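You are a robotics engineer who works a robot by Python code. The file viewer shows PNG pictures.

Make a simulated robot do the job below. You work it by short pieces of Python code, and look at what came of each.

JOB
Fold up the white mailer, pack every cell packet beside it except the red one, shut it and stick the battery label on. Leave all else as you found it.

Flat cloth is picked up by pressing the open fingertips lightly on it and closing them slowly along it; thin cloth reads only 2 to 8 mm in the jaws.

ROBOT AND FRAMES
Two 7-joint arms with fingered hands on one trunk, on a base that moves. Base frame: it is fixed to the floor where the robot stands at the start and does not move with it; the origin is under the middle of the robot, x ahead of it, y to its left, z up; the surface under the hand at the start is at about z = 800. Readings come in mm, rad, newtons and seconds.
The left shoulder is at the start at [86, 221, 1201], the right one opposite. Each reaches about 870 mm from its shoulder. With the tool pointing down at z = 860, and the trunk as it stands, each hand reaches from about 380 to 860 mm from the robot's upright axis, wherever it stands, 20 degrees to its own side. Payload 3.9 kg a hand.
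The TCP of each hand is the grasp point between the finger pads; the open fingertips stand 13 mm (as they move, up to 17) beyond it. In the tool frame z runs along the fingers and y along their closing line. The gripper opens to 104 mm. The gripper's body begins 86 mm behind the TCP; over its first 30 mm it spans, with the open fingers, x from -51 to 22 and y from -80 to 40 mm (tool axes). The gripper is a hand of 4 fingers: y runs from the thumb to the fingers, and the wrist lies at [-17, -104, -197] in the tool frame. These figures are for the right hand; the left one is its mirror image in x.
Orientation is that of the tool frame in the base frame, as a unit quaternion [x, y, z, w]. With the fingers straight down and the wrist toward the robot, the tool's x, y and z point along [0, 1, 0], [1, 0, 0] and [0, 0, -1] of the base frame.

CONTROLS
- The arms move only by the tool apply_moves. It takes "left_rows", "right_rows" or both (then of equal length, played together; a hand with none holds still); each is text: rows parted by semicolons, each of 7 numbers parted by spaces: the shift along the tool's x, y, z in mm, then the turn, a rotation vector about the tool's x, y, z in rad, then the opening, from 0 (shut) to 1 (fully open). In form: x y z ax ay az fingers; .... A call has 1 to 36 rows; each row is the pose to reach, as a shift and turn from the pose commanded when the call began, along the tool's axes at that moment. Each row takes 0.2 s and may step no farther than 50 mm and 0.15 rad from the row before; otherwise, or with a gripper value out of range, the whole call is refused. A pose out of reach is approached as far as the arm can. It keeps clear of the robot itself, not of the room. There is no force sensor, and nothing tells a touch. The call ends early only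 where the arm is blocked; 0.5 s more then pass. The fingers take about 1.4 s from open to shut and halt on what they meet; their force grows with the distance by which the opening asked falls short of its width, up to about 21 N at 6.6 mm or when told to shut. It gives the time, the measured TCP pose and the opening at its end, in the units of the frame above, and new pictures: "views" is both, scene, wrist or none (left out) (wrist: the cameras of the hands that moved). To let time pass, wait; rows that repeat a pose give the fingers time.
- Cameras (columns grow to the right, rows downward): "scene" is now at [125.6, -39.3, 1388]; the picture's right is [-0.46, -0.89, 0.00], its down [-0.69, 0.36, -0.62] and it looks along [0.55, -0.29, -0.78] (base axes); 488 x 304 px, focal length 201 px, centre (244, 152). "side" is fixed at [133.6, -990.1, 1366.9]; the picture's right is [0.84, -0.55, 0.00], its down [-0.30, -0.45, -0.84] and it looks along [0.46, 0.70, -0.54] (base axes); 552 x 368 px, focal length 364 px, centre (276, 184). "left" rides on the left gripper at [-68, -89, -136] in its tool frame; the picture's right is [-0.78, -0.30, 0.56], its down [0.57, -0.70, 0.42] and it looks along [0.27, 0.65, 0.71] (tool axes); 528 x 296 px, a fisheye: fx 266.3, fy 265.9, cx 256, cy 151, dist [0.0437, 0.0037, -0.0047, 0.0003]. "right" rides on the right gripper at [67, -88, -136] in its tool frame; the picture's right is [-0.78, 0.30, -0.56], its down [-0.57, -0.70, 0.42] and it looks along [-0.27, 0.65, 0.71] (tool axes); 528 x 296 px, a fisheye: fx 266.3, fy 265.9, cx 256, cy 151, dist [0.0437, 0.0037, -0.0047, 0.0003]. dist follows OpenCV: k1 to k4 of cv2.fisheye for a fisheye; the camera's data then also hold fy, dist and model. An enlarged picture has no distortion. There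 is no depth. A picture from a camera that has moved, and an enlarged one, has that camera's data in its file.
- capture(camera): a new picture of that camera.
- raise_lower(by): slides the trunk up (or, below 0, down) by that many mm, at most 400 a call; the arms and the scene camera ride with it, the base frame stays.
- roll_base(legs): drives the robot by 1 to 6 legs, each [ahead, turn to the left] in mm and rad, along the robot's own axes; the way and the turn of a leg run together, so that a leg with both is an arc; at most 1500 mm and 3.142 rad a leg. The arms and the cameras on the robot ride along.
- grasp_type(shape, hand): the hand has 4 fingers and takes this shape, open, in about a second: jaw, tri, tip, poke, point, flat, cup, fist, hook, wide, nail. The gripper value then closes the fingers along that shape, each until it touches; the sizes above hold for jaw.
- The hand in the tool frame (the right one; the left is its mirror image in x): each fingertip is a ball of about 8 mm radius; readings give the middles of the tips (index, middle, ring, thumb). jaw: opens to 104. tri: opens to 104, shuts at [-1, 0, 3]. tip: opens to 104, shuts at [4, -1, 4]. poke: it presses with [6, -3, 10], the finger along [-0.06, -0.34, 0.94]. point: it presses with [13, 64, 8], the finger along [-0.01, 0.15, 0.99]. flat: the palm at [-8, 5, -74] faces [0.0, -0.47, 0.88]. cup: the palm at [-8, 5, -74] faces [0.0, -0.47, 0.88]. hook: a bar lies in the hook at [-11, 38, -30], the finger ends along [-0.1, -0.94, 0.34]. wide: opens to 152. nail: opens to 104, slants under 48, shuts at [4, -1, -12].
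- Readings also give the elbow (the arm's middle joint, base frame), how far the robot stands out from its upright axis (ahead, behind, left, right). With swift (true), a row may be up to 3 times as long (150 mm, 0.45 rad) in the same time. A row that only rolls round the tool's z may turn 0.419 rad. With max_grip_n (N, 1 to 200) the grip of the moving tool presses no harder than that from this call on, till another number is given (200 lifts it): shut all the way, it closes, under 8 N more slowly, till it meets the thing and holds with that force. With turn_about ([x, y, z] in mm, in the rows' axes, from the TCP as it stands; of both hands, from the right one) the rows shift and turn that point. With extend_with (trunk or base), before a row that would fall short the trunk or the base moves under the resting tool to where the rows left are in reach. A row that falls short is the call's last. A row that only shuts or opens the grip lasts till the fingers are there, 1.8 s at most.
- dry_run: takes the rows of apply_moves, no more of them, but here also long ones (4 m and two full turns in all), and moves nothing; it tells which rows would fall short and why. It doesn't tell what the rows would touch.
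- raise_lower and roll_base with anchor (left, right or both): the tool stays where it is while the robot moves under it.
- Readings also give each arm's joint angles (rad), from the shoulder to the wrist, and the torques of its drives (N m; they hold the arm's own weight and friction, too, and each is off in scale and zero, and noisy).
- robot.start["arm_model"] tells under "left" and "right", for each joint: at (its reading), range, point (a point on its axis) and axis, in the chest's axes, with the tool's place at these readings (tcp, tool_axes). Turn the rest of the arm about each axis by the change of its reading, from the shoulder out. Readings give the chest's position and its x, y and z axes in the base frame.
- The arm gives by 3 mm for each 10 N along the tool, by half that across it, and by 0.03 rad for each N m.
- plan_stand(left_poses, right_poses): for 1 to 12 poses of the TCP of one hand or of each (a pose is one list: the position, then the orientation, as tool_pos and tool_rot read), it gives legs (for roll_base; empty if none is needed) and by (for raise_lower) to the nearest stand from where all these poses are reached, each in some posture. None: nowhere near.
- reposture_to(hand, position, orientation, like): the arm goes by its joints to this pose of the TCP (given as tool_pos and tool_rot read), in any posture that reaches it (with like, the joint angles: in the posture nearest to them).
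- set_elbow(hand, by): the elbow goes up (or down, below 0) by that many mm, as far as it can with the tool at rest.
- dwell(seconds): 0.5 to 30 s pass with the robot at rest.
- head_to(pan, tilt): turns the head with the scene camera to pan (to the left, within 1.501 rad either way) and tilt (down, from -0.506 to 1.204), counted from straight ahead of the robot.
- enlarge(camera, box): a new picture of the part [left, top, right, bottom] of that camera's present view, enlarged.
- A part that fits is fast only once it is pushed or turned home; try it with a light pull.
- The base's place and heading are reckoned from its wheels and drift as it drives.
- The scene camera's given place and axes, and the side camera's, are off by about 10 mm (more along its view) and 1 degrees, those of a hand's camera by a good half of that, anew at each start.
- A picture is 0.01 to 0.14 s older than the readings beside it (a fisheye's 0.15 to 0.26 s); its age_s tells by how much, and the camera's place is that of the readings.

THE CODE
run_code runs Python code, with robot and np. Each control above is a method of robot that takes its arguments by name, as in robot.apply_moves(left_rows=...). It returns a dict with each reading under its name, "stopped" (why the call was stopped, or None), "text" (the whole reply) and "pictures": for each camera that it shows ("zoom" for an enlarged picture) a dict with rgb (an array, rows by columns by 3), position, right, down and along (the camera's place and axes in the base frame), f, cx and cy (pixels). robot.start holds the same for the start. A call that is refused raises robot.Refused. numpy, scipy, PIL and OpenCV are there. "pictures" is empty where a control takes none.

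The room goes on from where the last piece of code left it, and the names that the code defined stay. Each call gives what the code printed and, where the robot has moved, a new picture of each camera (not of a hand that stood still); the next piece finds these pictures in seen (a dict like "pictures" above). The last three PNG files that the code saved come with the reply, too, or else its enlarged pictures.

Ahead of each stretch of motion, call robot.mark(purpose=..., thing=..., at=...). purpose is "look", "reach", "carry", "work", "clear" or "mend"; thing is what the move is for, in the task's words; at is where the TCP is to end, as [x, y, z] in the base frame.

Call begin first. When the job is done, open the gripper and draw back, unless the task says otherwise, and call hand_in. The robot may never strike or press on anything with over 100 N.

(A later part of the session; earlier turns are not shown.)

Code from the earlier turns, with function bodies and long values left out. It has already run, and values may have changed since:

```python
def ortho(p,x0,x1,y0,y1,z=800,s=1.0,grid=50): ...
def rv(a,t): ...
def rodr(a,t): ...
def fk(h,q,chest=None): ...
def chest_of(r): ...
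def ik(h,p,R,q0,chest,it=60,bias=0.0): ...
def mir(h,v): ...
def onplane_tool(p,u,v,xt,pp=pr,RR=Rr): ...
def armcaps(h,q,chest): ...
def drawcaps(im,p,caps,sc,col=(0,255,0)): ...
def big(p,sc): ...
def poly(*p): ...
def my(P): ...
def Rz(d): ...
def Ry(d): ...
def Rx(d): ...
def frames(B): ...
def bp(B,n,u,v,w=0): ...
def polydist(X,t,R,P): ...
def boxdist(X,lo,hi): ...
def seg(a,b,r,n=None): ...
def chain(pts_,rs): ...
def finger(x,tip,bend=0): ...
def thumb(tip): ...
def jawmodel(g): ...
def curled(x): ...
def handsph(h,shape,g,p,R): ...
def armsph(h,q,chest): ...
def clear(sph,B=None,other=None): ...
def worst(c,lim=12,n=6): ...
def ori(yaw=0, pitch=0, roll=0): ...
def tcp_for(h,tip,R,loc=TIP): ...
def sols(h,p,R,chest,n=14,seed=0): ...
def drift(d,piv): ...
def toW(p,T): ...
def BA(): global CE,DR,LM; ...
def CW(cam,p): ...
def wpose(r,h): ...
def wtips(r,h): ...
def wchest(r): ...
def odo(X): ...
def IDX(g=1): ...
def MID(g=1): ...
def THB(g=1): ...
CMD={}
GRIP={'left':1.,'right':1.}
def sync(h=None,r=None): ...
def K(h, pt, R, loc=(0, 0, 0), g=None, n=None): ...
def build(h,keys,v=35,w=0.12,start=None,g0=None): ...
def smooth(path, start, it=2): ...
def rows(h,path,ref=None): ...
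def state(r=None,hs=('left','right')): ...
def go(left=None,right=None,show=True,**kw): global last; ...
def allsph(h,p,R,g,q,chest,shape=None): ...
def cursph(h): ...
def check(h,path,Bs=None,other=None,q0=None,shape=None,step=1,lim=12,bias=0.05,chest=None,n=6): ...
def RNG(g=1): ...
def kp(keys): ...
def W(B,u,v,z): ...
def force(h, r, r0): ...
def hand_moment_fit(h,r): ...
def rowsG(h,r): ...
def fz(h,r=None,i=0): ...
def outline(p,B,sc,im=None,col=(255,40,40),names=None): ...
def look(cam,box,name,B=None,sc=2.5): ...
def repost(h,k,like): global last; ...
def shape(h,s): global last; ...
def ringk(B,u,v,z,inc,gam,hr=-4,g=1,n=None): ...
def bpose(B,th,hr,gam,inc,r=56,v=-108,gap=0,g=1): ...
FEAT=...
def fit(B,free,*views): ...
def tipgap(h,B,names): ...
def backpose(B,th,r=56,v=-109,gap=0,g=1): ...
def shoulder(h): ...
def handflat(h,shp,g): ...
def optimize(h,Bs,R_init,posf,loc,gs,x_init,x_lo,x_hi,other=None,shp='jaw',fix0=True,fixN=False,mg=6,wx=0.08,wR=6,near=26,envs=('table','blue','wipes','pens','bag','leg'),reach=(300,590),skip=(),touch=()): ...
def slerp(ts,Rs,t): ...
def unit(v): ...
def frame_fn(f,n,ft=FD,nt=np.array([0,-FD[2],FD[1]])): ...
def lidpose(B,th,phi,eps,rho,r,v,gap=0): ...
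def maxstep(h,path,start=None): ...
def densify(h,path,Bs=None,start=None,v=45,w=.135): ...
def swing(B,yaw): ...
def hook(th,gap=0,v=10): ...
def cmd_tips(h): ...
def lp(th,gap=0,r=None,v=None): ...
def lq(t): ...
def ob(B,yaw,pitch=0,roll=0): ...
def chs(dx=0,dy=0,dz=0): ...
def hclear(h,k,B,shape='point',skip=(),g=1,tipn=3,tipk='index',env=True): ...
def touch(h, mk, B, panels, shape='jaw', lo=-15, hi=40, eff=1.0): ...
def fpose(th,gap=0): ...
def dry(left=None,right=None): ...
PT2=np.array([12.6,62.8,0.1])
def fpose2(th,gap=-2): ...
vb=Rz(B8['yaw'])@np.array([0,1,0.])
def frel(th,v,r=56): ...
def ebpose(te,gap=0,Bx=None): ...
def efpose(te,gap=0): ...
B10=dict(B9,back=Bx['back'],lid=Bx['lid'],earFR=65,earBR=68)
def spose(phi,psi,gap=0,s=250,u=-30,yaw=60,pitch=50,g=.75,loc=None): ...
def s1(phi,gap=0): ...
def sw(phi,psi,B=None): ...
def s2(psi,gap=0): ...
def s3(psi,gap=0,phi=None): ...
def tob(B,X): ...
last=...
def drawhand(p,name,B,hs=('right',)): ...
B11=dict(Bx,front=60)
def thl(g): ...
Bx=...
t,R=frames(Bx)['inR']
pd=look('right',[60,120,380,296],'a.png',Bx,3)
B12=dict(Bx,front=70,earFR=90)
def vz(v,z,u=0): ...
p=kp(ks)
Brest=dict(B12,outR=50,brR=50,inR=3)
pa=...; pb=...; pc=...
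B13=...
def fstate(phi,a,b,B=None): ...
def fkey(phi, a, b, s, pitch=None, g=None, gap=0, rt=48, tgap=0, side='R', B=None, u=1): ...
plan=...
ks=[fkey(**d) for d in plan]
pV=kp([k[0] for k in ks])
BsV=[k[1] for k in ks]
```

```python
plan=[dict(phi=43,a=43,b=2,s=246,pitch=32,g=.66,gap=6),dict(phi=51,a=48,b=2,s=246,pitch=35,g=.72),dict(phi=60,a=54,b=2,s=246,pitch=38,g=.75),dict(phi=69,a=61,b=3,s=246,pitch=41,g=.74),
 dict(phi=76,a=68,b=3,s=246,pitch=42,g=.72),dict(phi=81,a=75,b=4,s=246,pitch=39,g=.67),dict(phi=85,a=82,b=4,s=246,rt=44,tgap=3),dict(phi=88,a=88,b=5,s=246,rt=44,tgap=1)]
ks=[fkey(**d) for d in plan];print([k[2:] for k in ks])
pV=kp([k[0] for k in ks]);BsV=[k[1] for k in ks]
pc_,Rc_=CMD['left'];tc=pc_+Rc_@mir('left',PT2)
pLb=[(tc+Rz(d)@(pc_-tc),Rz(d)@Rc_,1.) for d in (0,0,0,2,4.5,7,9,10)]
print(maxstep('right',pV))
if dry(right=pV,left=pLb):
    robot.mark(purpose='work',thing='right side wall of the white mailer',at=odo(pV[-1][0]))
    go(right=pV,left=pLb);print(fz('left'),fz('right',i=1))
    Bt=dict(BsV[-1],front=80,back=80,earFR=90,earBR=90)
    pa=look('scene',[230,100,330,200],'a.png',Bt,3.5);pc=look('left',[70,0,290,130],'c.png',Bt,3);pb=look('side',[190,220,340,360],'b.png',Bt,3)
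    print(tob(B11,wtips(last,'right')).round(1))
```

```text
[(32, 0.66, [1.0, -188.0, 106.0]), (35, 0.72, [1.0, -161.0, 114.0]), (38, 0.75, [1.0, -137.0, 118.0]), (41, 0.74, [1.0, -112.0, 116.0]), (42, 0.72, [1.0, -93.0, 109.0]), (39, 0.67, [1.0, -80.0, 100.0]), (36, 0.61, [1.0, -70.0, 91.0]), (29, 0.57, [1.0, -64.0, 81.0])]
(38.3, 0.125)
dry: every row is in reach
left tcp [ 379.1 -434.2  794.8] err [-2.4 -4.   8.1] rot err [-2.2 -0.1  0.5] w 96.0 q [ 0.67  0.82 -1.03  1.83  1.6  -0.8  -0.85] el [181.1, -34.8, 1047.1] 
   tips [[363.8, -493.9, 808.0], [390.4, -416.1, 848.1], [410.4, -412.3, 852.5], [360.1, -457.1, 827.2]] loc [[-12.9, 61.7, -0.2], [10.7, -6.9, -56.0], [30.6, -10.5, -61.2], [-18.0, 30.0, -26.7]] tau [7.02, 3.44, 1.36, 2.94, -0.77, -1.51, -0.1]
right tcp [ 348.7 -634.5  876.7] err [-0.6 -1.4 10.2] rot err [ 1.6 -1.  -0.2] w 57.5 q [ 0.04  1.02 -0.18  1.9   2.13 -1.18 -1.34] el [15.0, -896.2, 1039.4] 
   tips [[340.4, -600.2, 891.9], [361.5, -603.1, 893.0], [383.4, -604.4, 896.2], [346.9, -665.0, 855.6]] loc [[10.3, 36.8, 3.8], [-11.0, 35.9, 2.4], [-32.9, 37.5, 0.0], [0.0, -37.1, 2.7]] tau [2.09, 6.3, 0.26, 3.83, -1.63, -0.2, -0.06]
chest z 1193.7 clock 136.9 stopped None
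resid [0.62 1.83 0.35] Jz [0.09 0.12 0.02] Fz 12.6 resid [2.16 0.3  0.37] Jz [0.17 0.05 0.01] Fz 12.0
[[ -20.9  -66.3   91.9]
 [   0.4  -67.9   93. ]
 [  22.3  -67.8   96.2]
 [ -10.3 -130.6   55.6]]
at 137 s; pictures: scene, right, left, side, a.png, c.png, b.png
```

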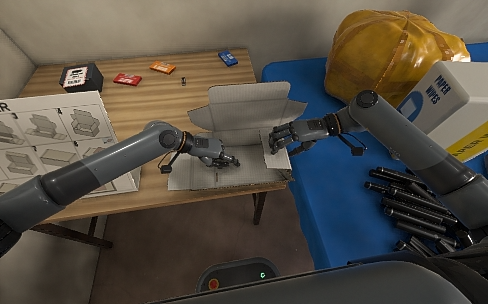

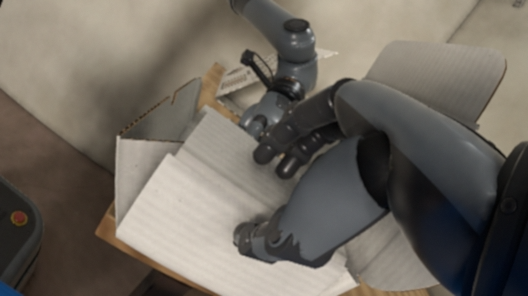

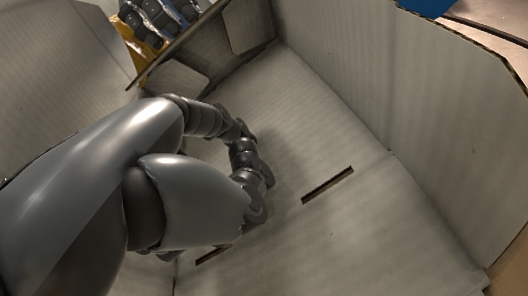

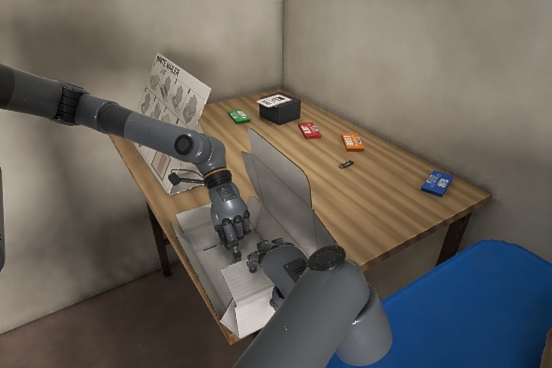

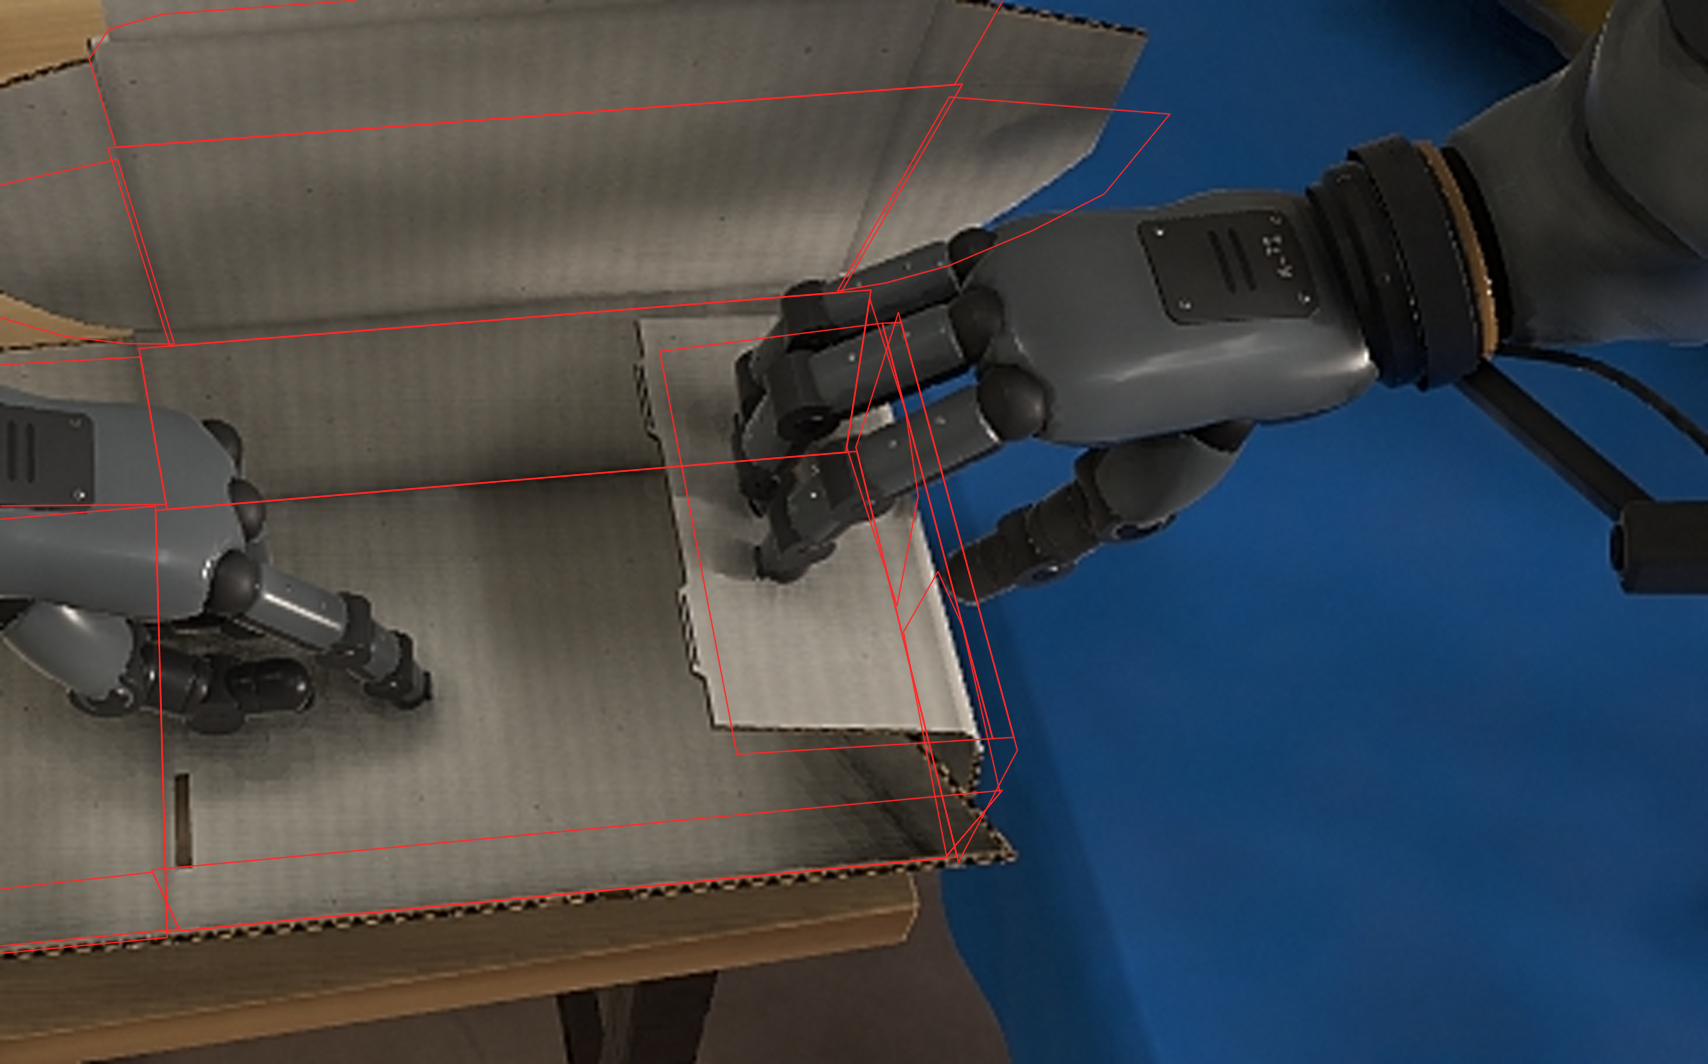

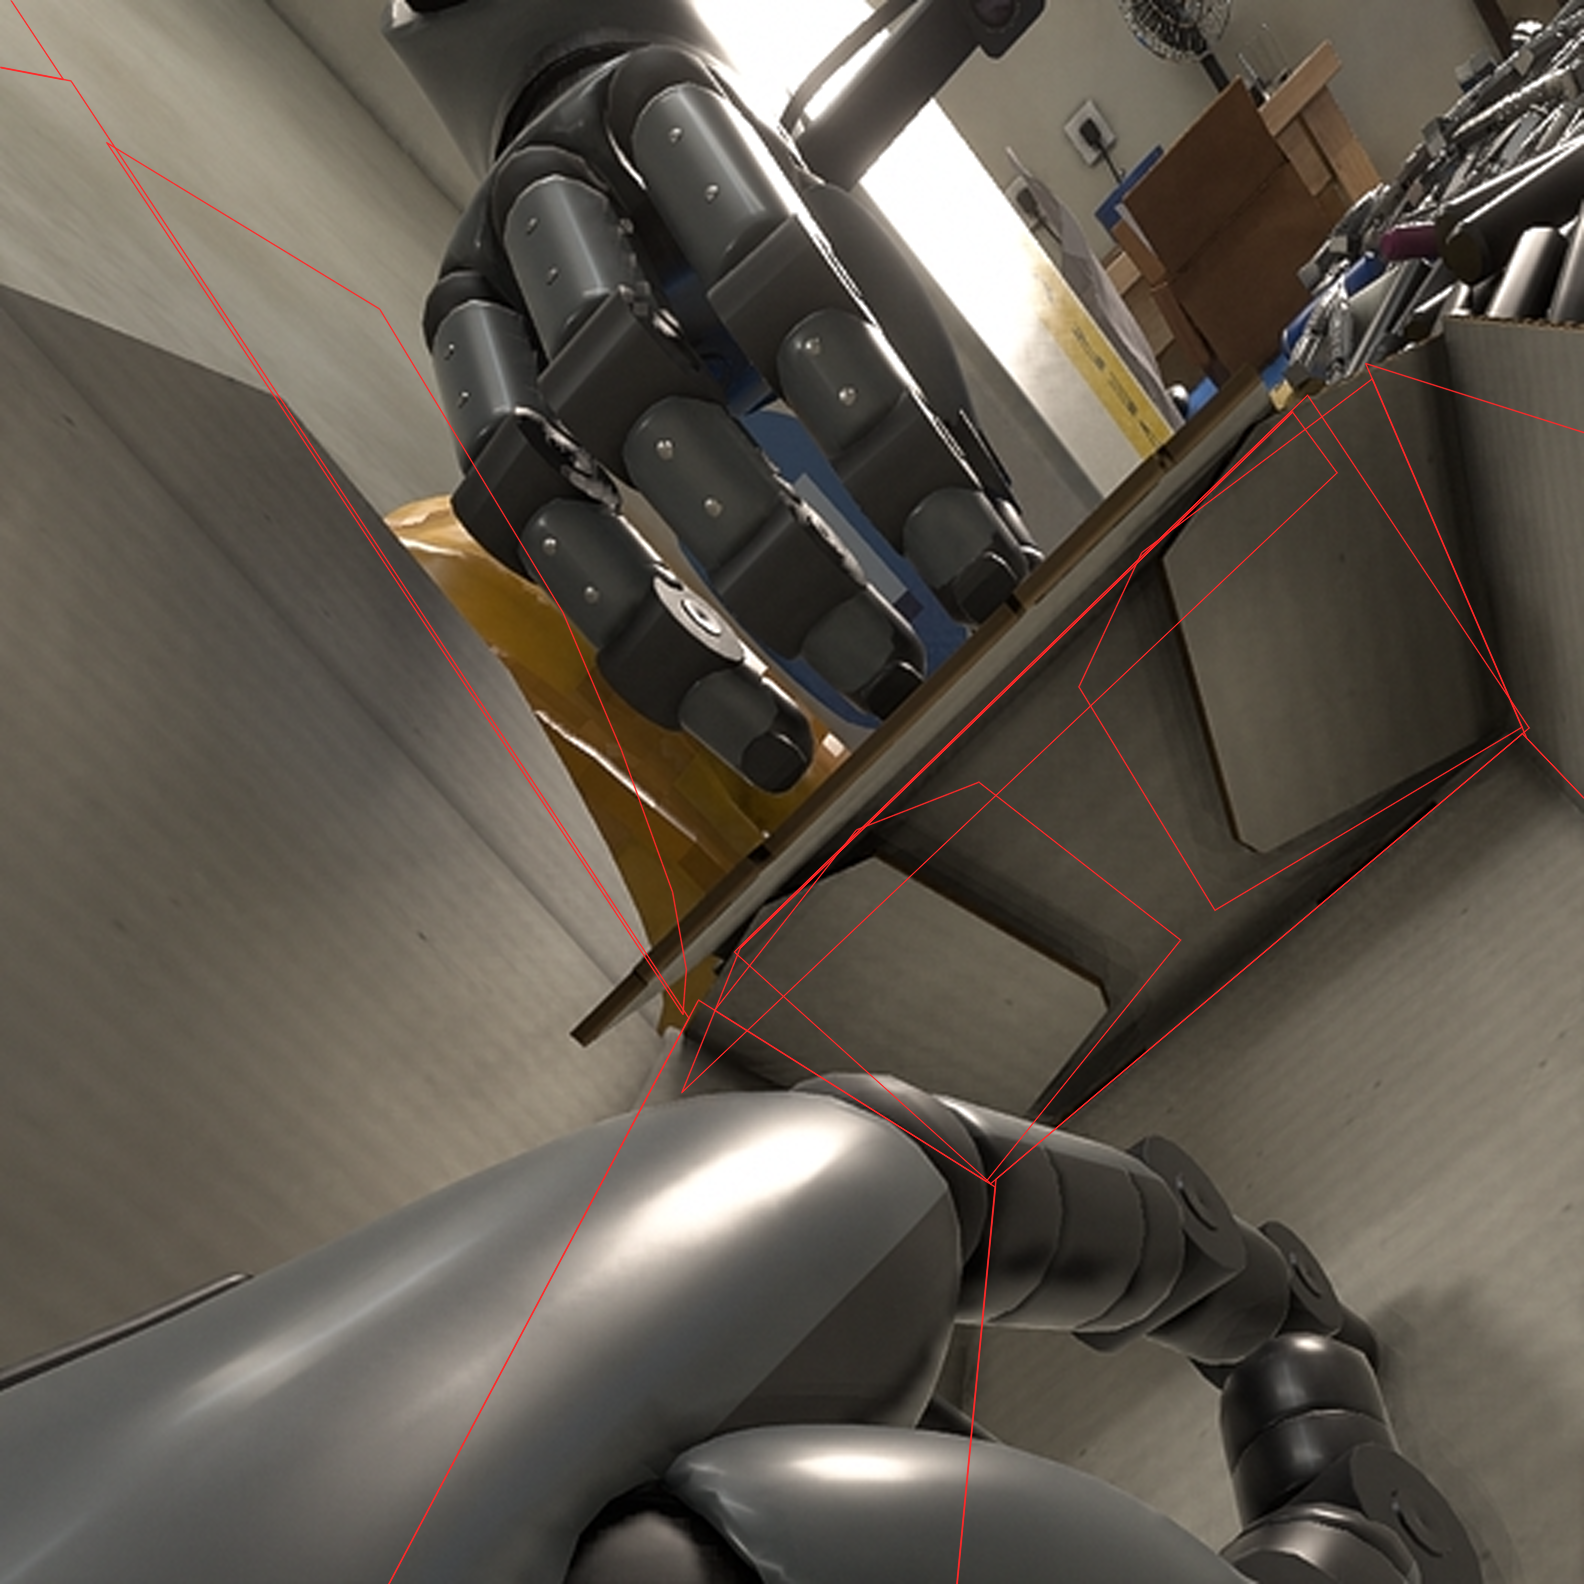

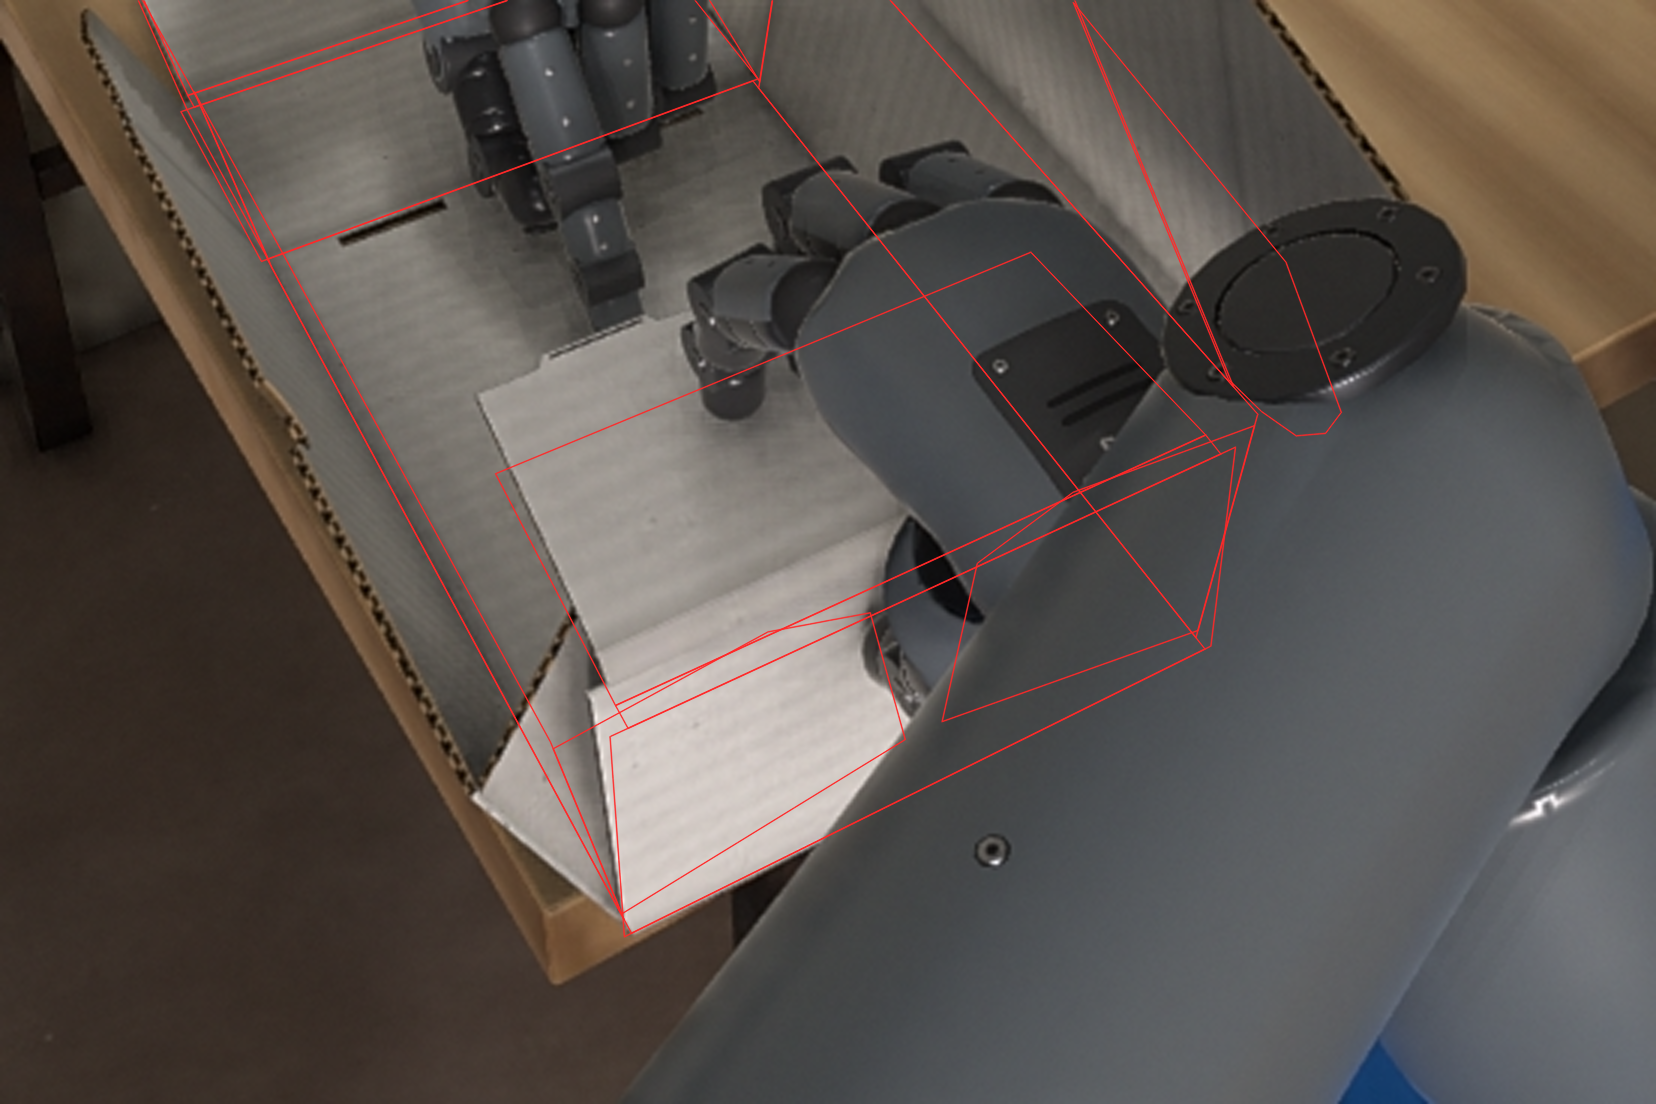

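```python
pa=look('scene',[230,100,330,200],'a.png',None,3.5);pb=look('side',[190,220,340,360],'b.png',None,3)
B14=fit(dict(B13,outR=96,brR=70,inR=8,earFR=112,earBR=105,front=66,back=75),['outR','brR','inR','front','earFR','earBR','back','lid'],(pa,{'inRF':(714,724),'inRB':(638,320),'outRF':(980,748),'frontR':(1015,856),'dustR':(1145,33),'backL':(135,335)}),(pb,{'inRF':(478,397),'outRF':(590,692),'frontR':(474,795)}),(pc,{'inRF':(1262,378),'inRB':(578,1040),'earFR':(1165,555),'earBR':(868,858),'frontR':(1446,318)}))
for s in (189.5,195.5,265.5): print(s,tob(B14,bp(B14,'outR' if s<190 else 'inR',0,-s)).round(1))
t,R=frames(B14)['inR'];print('tips in flap frame',((wtips(last,'right')-t)@R).round(1))
for k in ('earFR','earFR2','earBR','earBR2'):
    X=bp(B14,*FEAT[k]);print(k,tob(B14,X).round(1),((X-t)@R).round(1))
pa=look('scene',[170,80,330,200],'a.png',B14,3.5);pc=look('left',[70,0,290,130],'c.png',B14,3);pd=look('right',[60,80,380,296],'b.png',B14,3)
```

```text
{'outR': 95.9, 'brR': 58.7, 'inR': 13.5, 'front': 64.7, 'earFR': 121.4, 'earBR': 114.2, 'back': 70.9, 'lid': 30.0} rms px 5.1 [('outRF', [-2.0, 6.0]), ('inRF', [3.0, -18.0]), ('frontR', [15.0, 0.0])]
189.5 [   0.  -111.    72.3]
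195.5 [   0.  -105.6   74.9]
265.5 [ -0.  -37.1  89.3]
tips in flap frame [[ -20.9 -237.4   -8.6]
 [   0.4 -236.1   -9.9]
 [  22.3 -236.8  -13.1]
 [ -10.3 -167.    13.7]]
earFR [-42.3 -77.   75.4] [ -42.3 -223.6    5.4]
earFR2 [-64.8 -88.7  78.1] [ -64.8 -212.6    0.4]
earBR [ 30.5 -85.   72.8] [  30.5 -215.2    6.3]
earBR2 [ 53.8 -94.2  77.4] [  53.8 -207.1   -0.1]
at 137 s; pictures: a.png, c.png, b.png
```

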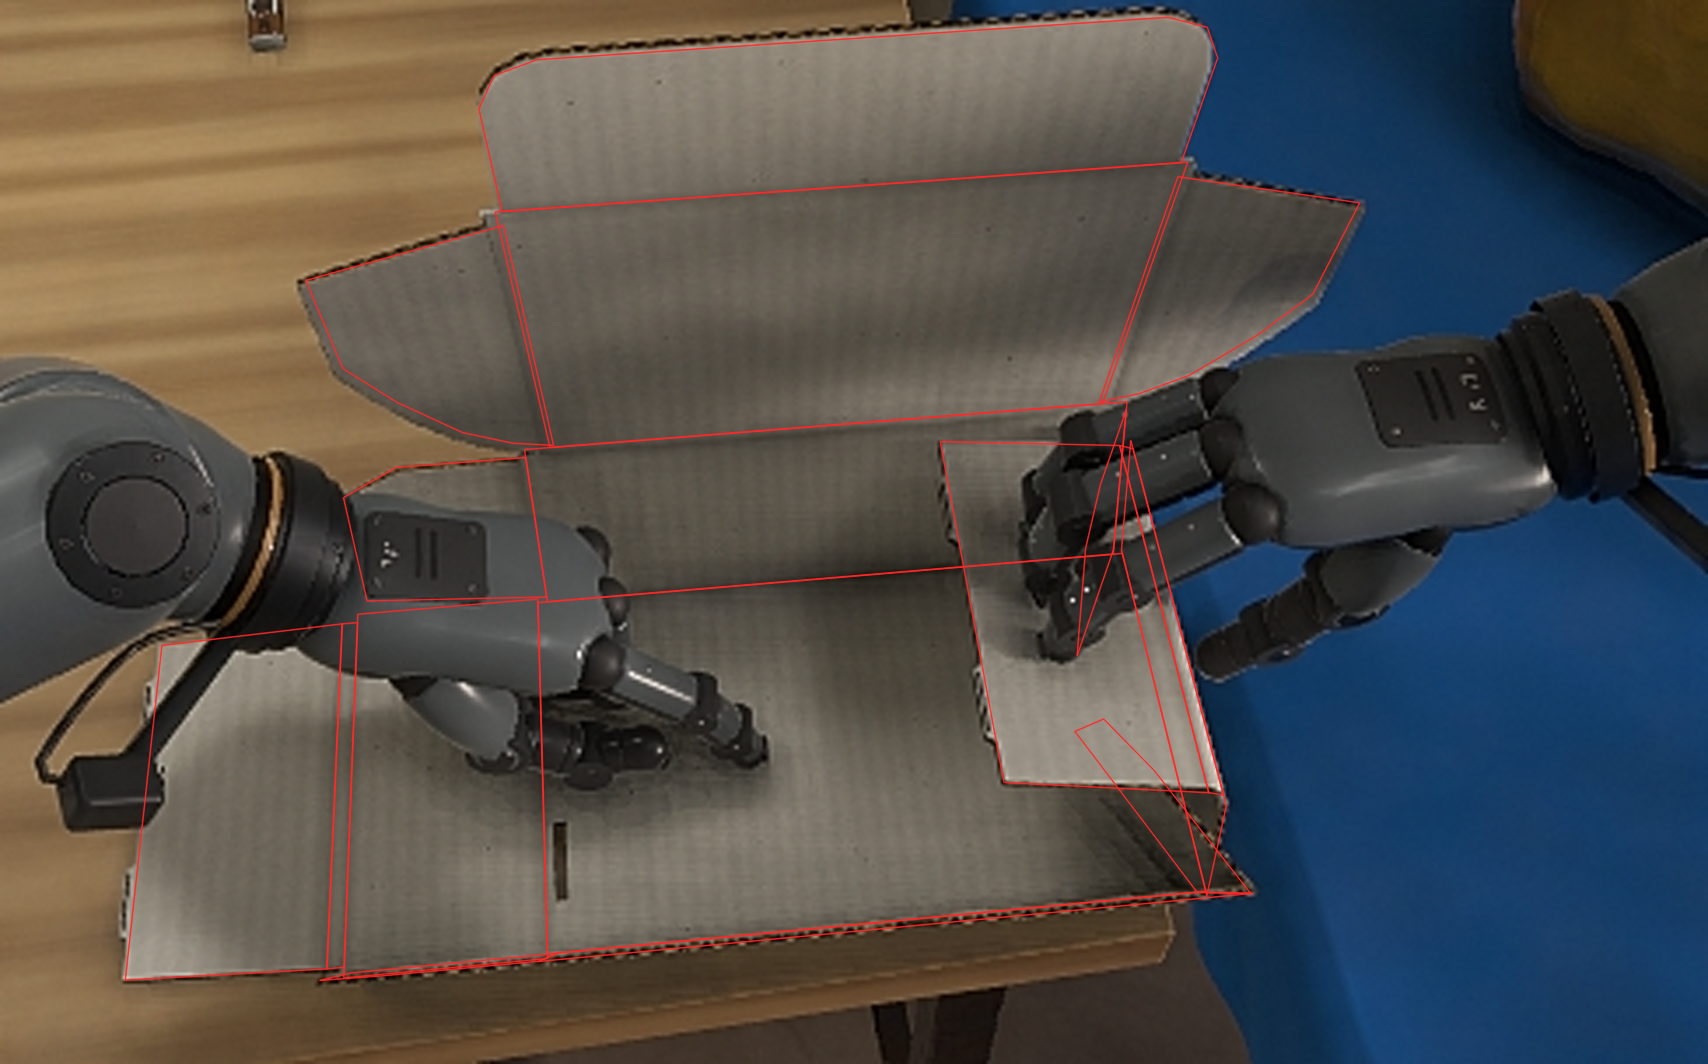

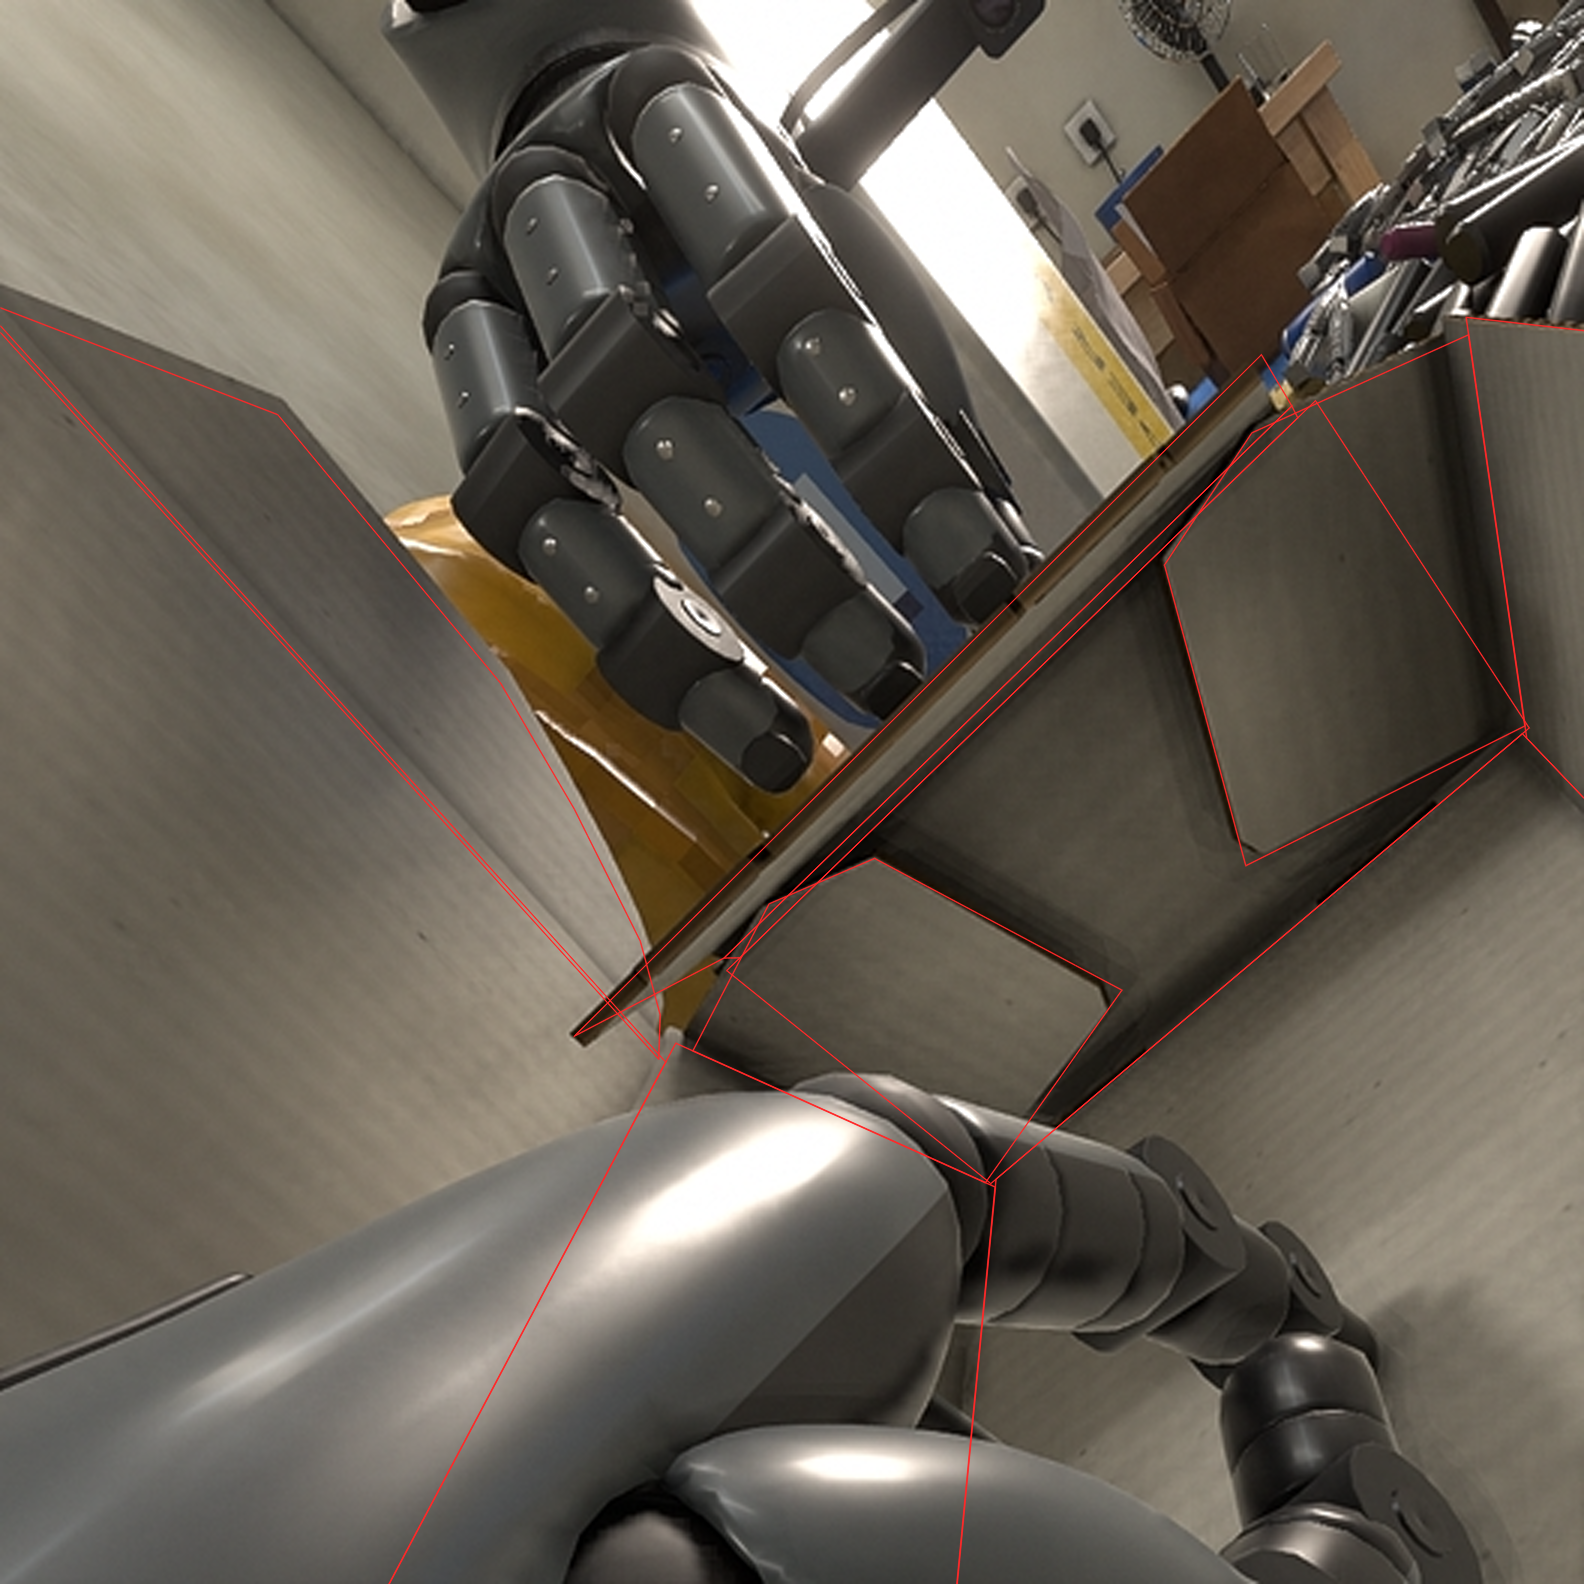

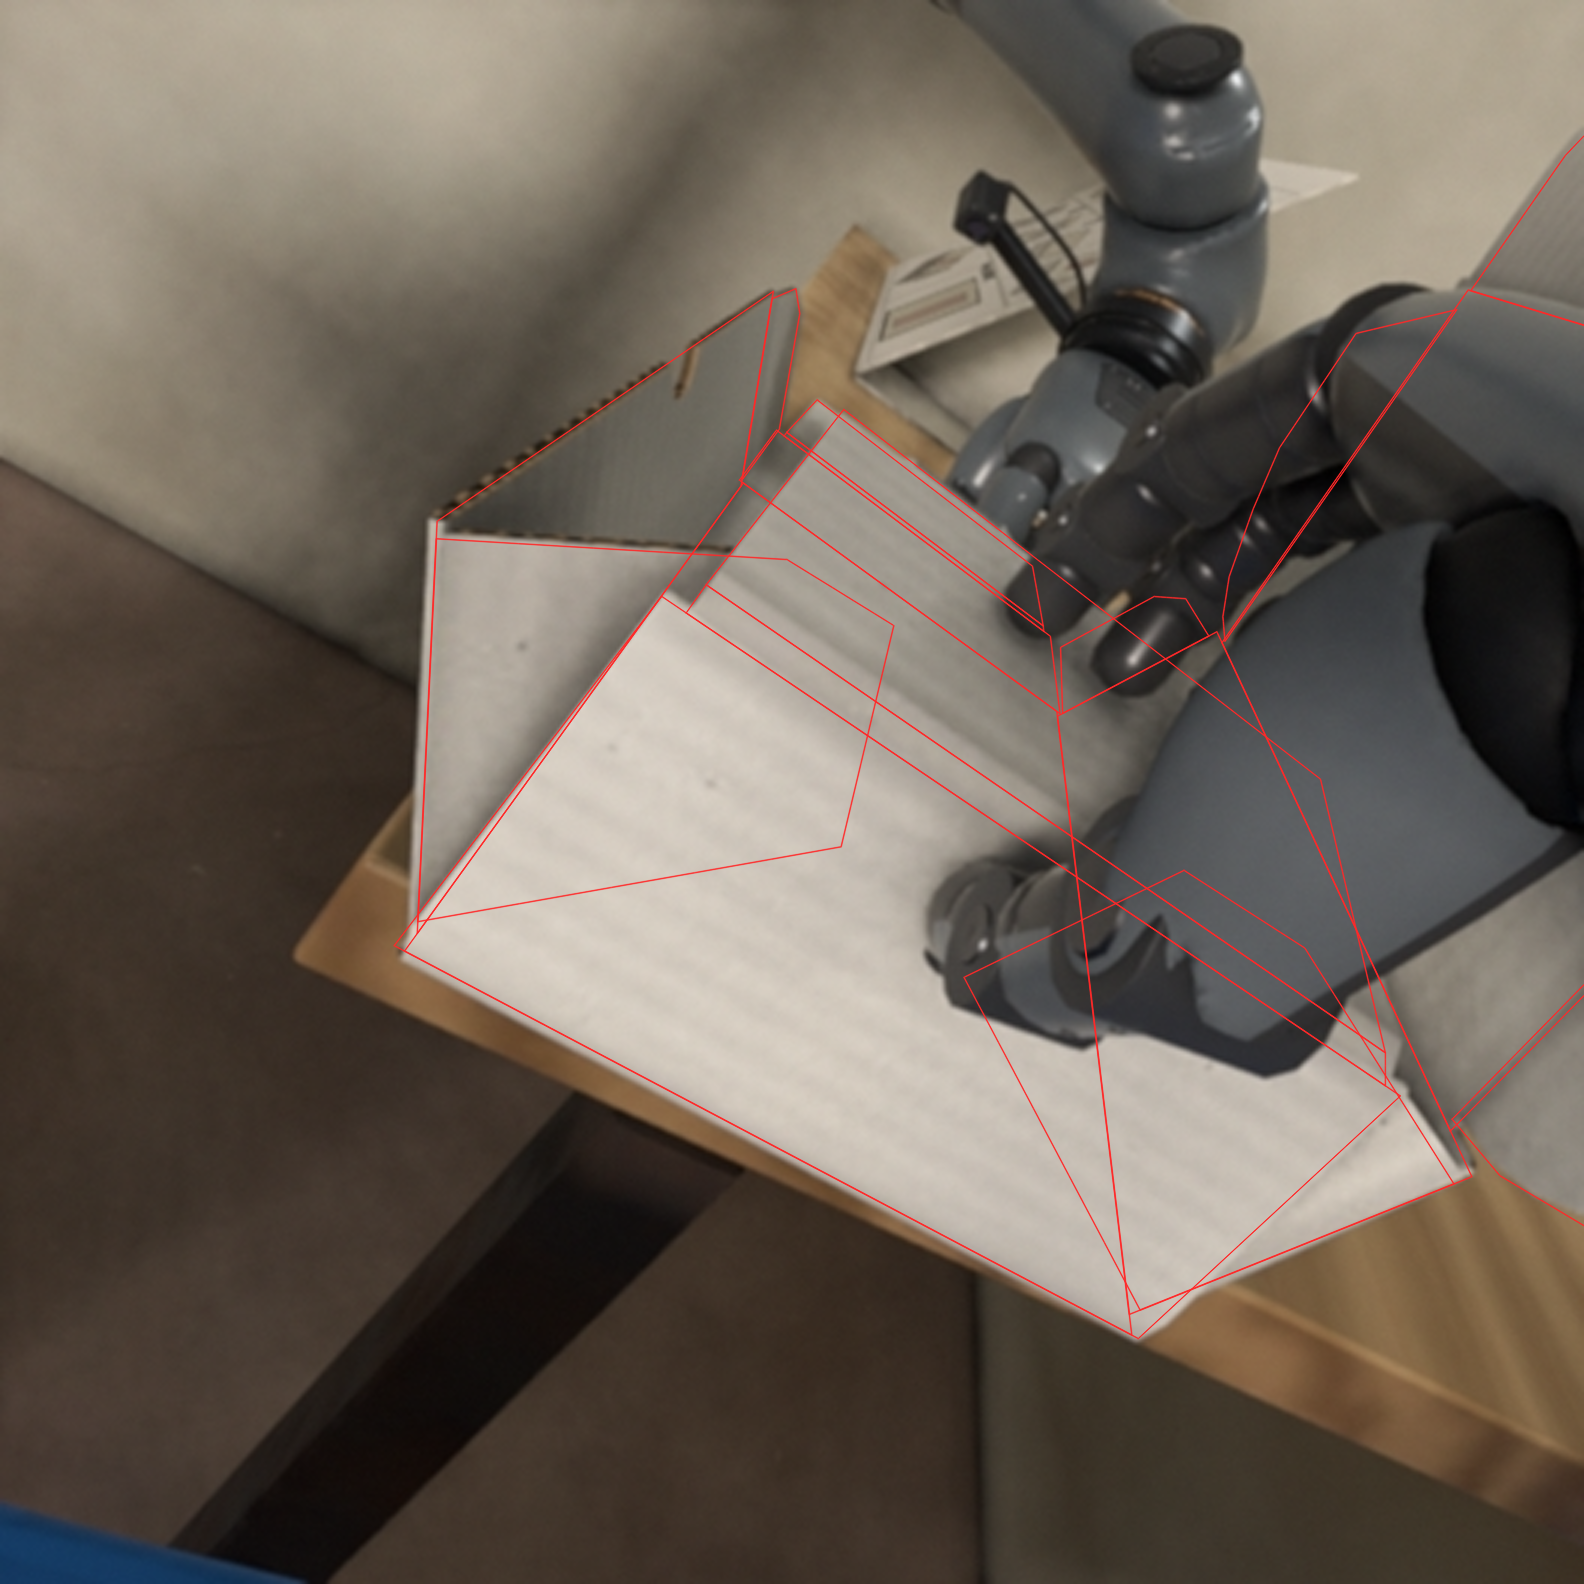

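```python
pc_,Rc_=CMD['right'];g_=GRIP['right']
p=[(pc_+np.array([0,0,dz])-vb*dv,Rc_,g_) for dz,dv in ((7,1),(12,2.5),(15,4),(17,5))]
robot.mark(purpose='mend',thing='right side wall of the white mailer',at=odo(p[-1][0]))
go(right=p);print(fz('left'),fz('right',i=1))
print(tob(B11,wtips(last,'right')).round(1))
pa=look('scene',[170,80,330,200],'a.png',B14,3.5);pc=look('left',[70,0,290,130],'c.png',B14,3);pb=look('side',[190,150,370,360],'b.png',B14,3)
```

```text
right tcp [ 349.5 -635.9  884.3] err [0.6 2.1 0.8] rot err [ 0.1  0.1 -0.2] w 59.2 q [ 0.04  1.05 -0.17  1.93  2.12 -1.19 -1.29] el [15.0, -902.5, 1044.0] 
   tips [[341.5, -601.3, 898.7], [362.4, -599.3, 898.8], [384.5, -605.4, 902.3], [347.4, -667.9, 863.6]] loc [[10.3, 36.8, 3.8], [-10.4, 39.8, 5.3], [-32.9, 37.5, 0.0], [-0.1, -38.0, 2.7]] tau [7.36, 9.09, 6.74, 4.93, 0.42, 0.08, 0.12]
chest z 1193.8 clock 138.2 stopped None
resid [0.93 1.49 0.35] Jz [0.09 0.12 0.02] Fz 11.9 resid [0.06 0.04 0.19] Jz [0.17 0.06 0.01] Fz 0.4
[[ -19.7  -67.3   98.7]
 [   1.   -64.1   98.8]
 [  23.5  -68.7  102.3]
 [  -9.6 -133.4   63.6]]
at 138 s; pictures: scene, right, left, side, a.png, c.png, b.png
```

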